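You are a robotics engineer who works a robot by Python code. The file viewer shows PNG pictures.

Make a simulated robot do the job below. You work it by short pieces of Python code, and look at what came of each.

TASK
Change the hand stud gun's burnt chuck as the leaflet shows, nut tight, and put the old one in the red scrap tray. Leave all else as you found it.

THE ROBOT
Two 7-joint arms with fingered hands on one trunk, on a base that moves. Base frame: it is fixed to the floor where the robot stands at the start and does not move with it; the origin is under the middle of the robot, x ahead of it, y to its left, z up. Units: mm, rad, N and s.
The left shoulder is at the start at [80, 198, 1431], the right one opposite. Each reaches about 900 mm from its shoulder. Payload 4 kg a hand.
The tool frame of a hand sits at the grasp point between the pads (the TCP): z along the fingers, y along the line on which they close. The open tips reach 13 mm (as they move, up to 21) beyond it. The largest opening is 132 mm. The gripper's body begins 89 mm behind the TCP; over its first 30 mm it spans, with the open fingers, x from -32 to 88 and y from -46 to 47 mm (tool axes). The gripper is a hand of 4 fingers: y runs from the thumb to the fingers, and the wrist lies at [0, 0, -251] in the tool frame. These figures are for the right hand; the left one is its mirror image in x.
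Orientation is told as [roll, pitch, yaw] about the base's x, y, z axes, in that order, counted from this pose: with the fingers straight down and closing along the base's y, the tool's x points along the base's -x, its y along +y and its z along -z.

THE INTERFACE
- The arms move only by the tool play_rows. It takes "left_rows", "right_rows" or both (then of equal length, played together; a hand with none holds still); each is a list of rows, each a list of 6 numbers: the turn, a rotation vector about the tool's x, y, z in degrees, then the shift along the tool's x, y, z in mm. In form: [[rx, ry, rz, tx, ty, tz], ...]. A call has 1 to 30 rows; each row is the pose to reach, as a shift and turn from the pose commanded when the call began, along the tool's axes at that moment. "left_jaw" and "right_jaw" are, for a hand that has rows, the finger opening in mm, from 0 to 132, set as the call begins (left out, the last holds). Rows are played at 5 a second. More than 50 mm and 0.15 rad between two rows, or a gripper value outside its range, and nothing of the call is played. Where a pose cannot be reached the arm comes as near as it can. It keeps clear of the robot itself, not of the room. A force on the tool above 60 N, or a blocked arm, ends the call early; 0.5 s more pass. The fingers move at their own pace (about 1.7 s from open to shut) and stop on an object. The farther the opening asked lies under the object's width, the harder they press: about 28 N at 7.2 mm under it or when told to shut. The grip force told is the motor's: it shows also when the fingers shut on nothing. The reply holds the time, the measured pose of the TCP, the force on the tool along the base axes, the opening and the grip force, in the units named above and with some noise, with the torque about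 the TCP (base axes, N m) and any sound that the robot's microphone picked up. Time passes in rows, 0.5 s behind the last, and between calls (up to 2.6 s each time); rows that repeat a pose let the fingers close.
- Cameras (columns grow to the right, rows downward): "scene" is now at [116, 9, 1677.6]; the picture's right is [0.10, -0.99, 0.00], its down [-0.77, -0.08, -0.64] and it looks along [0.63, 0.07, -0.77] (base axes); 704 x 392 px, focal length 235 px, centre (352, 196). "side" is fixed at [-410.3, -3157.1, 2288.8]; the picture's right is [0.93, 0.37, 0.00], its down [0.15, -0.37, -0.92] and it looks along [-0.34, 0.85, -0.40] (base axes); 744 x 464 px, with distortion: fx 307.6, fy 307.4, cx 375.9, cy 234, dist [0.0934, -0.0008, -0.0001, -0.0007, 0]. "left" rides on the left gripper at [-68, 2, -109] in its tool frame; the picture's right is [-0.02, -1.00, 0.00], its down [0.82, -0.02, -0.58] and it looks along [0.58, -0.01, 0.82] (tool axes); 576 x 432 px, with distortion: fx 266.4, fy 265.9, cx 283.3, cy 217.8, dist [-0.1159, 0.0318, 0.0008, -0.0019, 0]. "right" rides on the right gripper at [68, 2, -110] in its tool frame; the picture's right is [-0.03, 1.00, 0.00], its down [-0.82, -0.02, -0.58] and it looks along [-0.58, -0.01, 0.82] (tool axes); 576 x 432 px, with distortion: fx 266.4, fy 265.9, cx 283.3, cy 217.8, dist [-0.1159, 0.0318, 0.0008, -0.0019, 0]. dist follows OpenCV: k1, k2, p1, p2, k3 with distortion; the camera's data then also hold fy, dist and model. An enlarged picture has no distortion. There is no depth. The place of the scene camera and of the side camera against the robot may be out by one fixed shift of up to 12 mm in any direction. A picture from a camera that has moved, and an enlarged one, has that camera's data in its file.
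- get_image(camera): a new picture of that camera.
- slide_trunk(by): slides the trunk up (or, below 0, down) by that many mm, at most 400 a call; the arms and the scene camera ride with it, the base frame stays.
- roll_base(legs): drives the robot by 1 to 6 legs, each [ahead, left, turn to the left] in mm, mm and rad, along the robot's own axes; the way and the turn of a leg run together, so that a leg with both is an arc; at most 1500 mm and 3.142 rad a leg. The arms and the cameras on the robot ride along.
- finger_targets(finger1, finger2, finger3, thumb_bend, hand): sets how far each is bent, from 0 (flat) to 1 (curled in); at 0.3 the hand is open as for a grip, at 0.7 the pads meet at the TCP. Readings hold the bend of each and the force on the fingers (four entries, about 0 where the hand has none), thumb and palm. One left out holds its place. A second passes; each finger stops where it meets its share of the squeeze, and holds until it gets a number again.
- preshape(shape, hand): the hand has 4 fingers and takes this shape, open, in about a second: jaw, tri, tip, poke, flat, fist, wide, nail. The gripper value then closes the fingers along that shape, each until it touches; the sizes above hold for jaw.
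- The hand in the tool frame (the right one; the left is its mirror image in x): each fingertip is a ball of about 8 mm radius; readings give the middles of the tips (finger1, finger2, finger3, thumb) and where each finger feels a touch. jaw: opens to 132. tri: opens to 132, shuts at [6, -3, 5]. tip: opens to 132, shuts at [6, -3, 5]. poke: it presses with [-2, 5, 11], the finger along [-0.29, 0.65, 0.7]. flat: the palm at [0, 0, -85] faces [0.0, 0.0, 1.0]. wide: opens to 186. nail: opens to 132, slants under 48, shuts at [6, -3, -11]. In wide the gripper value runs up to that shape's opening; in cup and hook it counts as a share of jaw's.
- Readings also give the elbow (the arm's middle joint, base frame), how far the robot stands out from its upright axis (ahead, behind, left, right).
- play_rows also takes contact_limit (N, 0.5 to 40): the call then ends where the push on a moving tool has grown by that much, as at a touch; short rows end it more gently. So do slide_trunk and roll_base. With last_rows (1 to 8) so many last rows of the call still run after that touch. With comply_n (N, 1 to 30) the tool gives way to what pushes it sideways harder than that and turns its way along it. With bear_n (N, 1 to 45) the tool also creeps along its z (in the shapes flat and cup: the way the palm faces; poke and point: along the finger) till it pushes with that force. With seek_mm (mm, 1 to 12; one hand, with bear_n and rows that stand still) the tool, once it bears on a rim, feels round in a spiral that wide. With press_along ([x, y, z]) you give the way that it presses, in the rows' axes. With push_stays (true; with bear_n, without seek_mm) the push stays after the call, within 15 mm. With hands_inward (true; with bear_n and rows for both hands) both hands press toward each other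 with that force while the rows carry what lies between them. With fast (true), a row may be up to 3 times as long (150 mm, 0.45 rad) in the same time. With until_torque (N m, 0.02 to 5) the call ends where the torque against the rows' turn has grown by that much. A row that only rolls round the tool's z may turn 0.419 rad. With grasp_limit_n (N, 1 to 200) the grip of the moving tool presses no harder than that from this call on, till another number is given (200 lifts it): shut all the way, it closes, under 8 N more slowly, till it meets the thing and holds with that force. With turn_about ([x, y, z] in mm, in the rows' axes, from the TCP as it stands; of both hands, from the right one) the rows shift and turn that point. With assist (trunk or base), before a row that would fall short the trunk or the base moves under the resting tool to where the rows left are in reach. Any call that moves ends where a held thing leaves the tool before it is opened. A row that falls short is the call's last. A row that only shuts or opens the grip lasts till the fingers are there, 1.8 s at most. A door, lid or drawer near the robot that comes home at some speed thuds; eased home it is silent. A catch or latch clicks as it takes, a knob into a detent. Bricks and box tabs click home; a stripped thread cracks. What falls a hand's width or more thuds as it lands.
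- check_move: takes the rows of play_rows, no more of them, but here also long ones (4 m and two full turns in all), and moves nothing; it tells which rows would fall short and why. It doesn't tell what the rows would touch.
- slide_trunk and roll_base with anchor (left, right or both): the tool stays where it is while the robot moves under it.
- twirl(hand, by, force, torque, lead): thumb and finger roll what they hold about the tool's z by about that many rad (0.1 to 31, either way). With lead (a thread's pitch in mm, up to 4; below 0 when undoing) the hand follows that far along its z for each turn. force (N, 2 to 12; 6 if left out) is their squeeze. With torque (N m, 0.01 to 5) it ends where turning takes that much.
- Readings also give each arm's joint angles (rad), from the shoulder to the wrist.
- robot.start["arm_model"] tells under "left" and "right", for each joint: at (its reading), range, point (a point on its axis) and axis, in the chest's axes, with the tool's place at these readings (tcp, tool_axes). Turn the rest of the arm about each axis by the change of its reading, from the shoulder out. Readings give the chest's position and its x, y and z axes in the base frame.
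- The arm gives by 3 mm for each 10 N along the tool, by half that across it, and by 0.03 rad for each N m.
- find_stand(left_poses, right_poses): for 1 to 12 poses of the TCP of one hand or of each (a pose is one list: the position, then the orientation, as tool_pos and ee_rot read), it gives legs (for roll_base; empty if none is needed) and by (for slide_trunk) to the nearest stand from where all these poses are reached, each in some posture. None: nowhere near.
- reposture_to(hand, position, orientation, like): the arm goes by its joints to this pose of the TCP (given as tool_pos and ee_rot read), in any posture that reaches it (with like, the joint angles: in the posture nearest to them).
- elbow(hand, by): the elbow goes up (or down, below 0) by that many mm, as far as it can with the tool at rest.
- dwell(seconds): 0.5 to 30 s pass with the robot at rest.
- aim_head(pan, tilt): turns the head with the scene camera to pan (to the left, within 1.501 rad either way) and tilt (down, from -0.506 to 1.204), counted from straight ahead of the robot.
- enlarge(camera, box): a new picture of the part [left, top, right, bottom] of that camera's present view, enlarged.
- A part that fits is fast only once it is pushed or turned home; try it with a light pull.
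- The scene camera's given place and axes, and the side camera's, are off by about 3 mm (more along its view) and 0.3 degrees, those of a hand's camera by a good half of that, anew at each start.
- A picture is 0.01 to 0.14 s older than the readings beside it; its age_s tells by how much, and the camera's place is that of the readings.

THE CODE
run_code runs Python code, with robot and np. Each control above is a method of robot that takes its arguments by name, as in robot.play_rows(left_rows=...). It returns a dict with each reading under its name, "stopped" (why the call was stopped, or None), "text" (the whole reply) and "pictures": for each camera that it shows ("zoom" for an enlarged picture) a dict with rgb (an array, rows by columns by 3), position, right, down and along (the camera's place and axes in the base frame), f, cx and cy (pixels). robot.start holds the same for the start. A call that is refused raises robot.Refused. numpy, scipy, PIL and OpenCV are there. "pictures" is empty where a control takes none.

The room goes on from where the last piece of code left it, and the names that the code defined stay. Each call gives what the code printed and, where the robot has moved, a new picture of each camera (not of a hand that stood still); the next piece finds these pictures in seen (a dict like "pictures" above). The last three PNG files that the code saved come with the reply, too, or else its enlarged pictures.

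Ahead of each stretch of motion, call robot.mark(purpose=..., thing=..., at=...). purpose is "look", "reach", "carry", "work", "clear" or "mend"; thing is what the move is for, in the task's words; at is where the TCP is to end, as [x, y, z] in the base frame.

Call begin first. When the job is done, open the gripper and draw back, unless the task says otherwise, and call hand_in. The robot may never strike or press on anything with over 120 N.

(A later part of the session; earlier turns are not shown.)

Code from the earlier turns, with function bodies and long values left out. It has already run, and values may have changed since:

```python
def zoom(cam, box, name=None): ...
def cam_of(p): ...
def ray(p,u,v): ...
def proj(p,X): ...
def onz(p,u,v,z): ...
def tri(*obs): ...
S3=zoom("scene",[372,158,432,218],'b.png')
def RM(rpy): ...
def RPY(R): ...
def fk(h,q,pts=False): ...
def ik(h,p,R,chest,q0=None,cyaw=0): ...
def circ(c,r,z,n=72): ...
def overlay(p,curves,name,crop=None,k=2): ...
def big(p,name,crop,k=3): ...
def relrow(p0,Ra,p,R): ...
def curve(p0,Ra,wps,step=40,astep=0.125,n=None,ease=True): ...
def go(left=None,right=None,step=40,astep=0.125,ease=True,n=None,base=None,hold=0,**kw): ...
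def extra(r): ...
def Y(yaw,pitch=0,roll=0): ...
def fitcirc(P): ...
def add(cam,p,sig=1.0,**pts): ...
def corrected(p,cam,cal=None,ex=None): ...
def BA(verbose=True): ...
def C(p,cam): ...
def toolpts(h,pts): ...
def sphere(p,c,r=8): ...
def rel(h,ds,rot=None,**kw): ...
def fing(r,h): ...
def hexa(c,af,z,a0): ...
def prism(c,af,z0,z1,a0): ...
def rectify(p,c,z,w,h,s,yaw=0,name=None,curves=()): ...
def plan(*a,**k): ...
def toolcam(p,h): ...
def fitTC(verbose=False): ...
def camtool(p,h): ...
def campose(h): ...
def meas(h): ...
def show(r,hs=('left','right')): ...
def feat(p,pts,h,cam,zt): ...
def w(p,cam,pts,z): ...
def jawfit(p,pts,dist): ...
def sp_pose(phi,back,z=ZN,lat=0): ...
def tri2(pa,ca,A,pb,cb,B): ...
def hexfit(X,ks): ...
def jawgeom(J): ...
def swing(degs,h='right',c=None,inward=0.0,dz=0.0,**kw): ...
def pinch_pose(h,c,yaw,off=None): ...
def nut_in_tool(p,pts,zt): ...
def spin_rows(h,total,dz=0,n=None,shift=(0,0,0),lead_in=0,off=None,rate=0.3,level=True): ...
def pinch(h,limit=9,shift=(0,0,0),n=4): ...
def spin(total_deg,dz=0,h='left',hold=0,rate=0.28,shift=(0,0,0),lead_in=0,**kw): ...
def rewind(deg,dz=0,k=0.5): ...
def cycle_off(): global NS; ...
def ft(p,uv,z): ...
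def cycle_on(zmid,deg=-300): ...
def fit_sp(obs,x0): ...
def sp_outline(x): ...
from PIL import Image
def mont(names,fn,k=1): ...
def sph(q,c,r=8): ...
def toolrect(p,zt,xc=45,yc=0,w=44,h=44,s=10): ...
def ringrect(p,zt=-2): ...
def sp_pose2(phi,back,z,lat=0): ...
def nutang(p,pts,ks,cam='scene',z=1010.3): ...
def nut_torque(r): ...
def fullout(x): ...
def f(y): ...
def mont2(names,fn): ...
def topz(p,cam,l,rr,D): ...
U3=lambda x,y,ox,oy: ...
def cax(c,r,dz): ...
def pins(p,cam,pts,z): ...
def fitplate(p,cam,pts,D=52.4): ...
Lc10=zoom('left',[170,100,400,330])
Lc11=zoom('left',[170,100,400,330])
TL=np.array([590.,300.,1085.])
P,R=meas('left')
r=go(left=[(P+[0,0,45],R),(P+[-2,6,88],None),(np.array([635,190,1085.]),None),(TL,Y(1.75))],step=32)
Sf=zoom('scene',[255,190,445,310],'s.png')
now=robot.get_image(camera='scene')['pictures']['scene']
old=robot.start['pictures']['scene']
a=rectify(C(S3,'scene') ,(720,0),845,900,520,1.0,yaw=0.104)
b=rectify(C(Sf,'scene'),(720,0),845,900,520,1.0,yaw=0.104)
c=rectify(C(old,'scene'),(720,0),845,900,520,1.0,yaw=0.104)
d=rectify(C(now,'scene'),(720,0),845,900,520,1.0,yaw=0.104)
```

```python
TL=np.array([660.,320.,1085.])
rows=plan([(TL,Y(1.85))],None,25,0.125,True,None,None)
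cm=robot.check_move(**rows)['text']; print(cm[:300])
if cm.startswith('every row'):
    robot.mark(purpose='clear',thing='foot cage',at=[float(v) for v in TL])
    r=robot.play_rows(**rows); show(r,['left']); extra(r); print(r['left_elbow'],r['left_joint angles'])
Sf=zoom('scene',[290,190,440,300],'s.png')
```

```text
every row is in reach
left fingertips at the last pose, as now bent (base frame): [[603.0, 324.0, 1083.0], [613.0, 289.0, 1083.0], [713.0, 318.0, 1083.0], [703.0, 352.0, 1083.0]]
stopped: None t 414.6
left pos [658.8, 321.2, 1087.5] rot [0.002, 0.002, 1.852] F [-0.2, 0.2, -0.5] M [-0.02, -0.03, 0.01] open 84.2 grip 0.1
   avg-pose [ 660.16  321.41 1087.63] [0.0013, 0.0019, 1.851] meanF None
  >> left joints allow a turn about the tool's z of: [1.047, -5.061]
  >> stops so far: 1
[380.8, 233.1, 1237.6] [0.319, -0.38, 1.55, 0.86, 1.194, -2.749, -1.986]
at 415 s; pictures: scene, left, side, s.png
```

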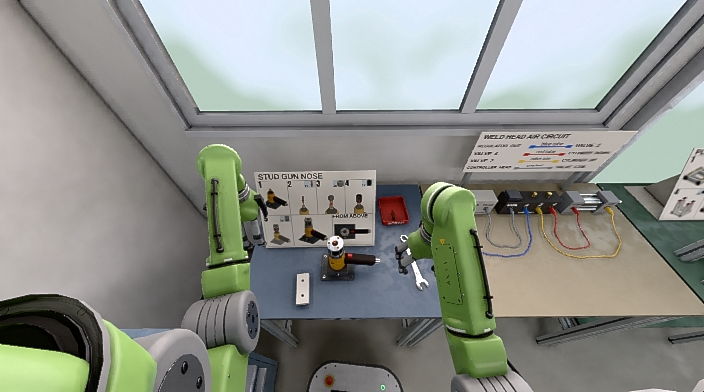

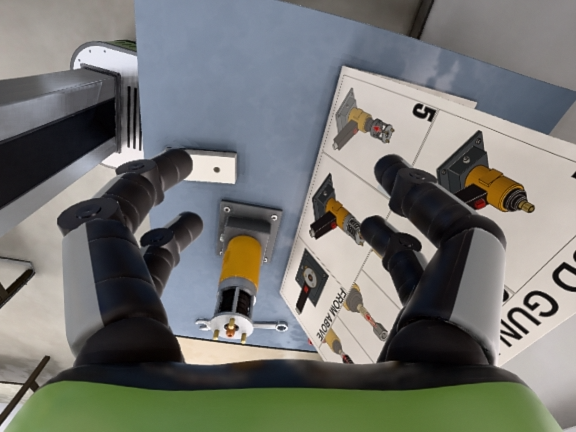

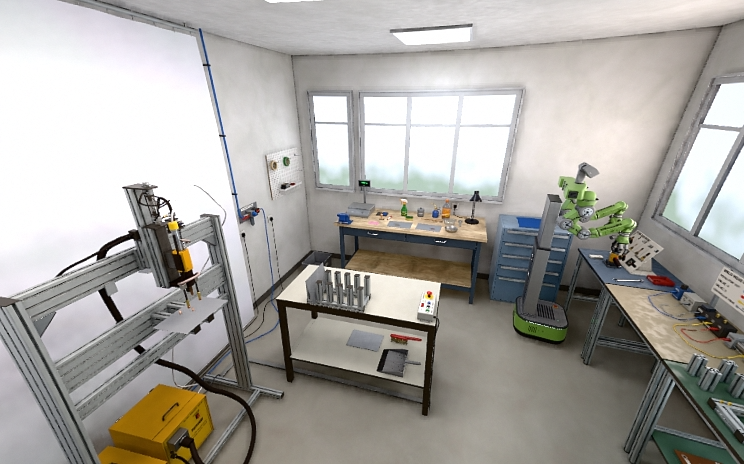

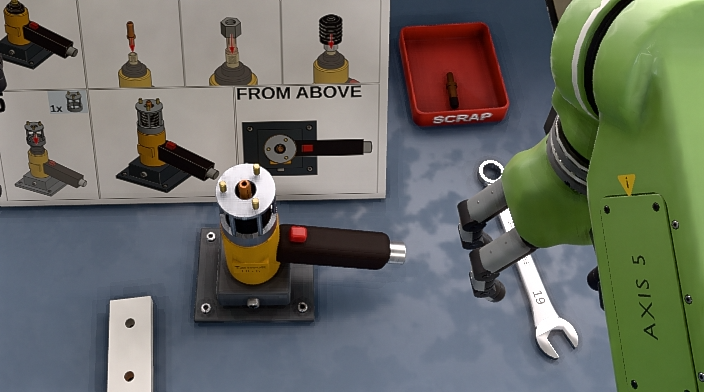

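Request:
hand_in()

```text
Handed in.
```

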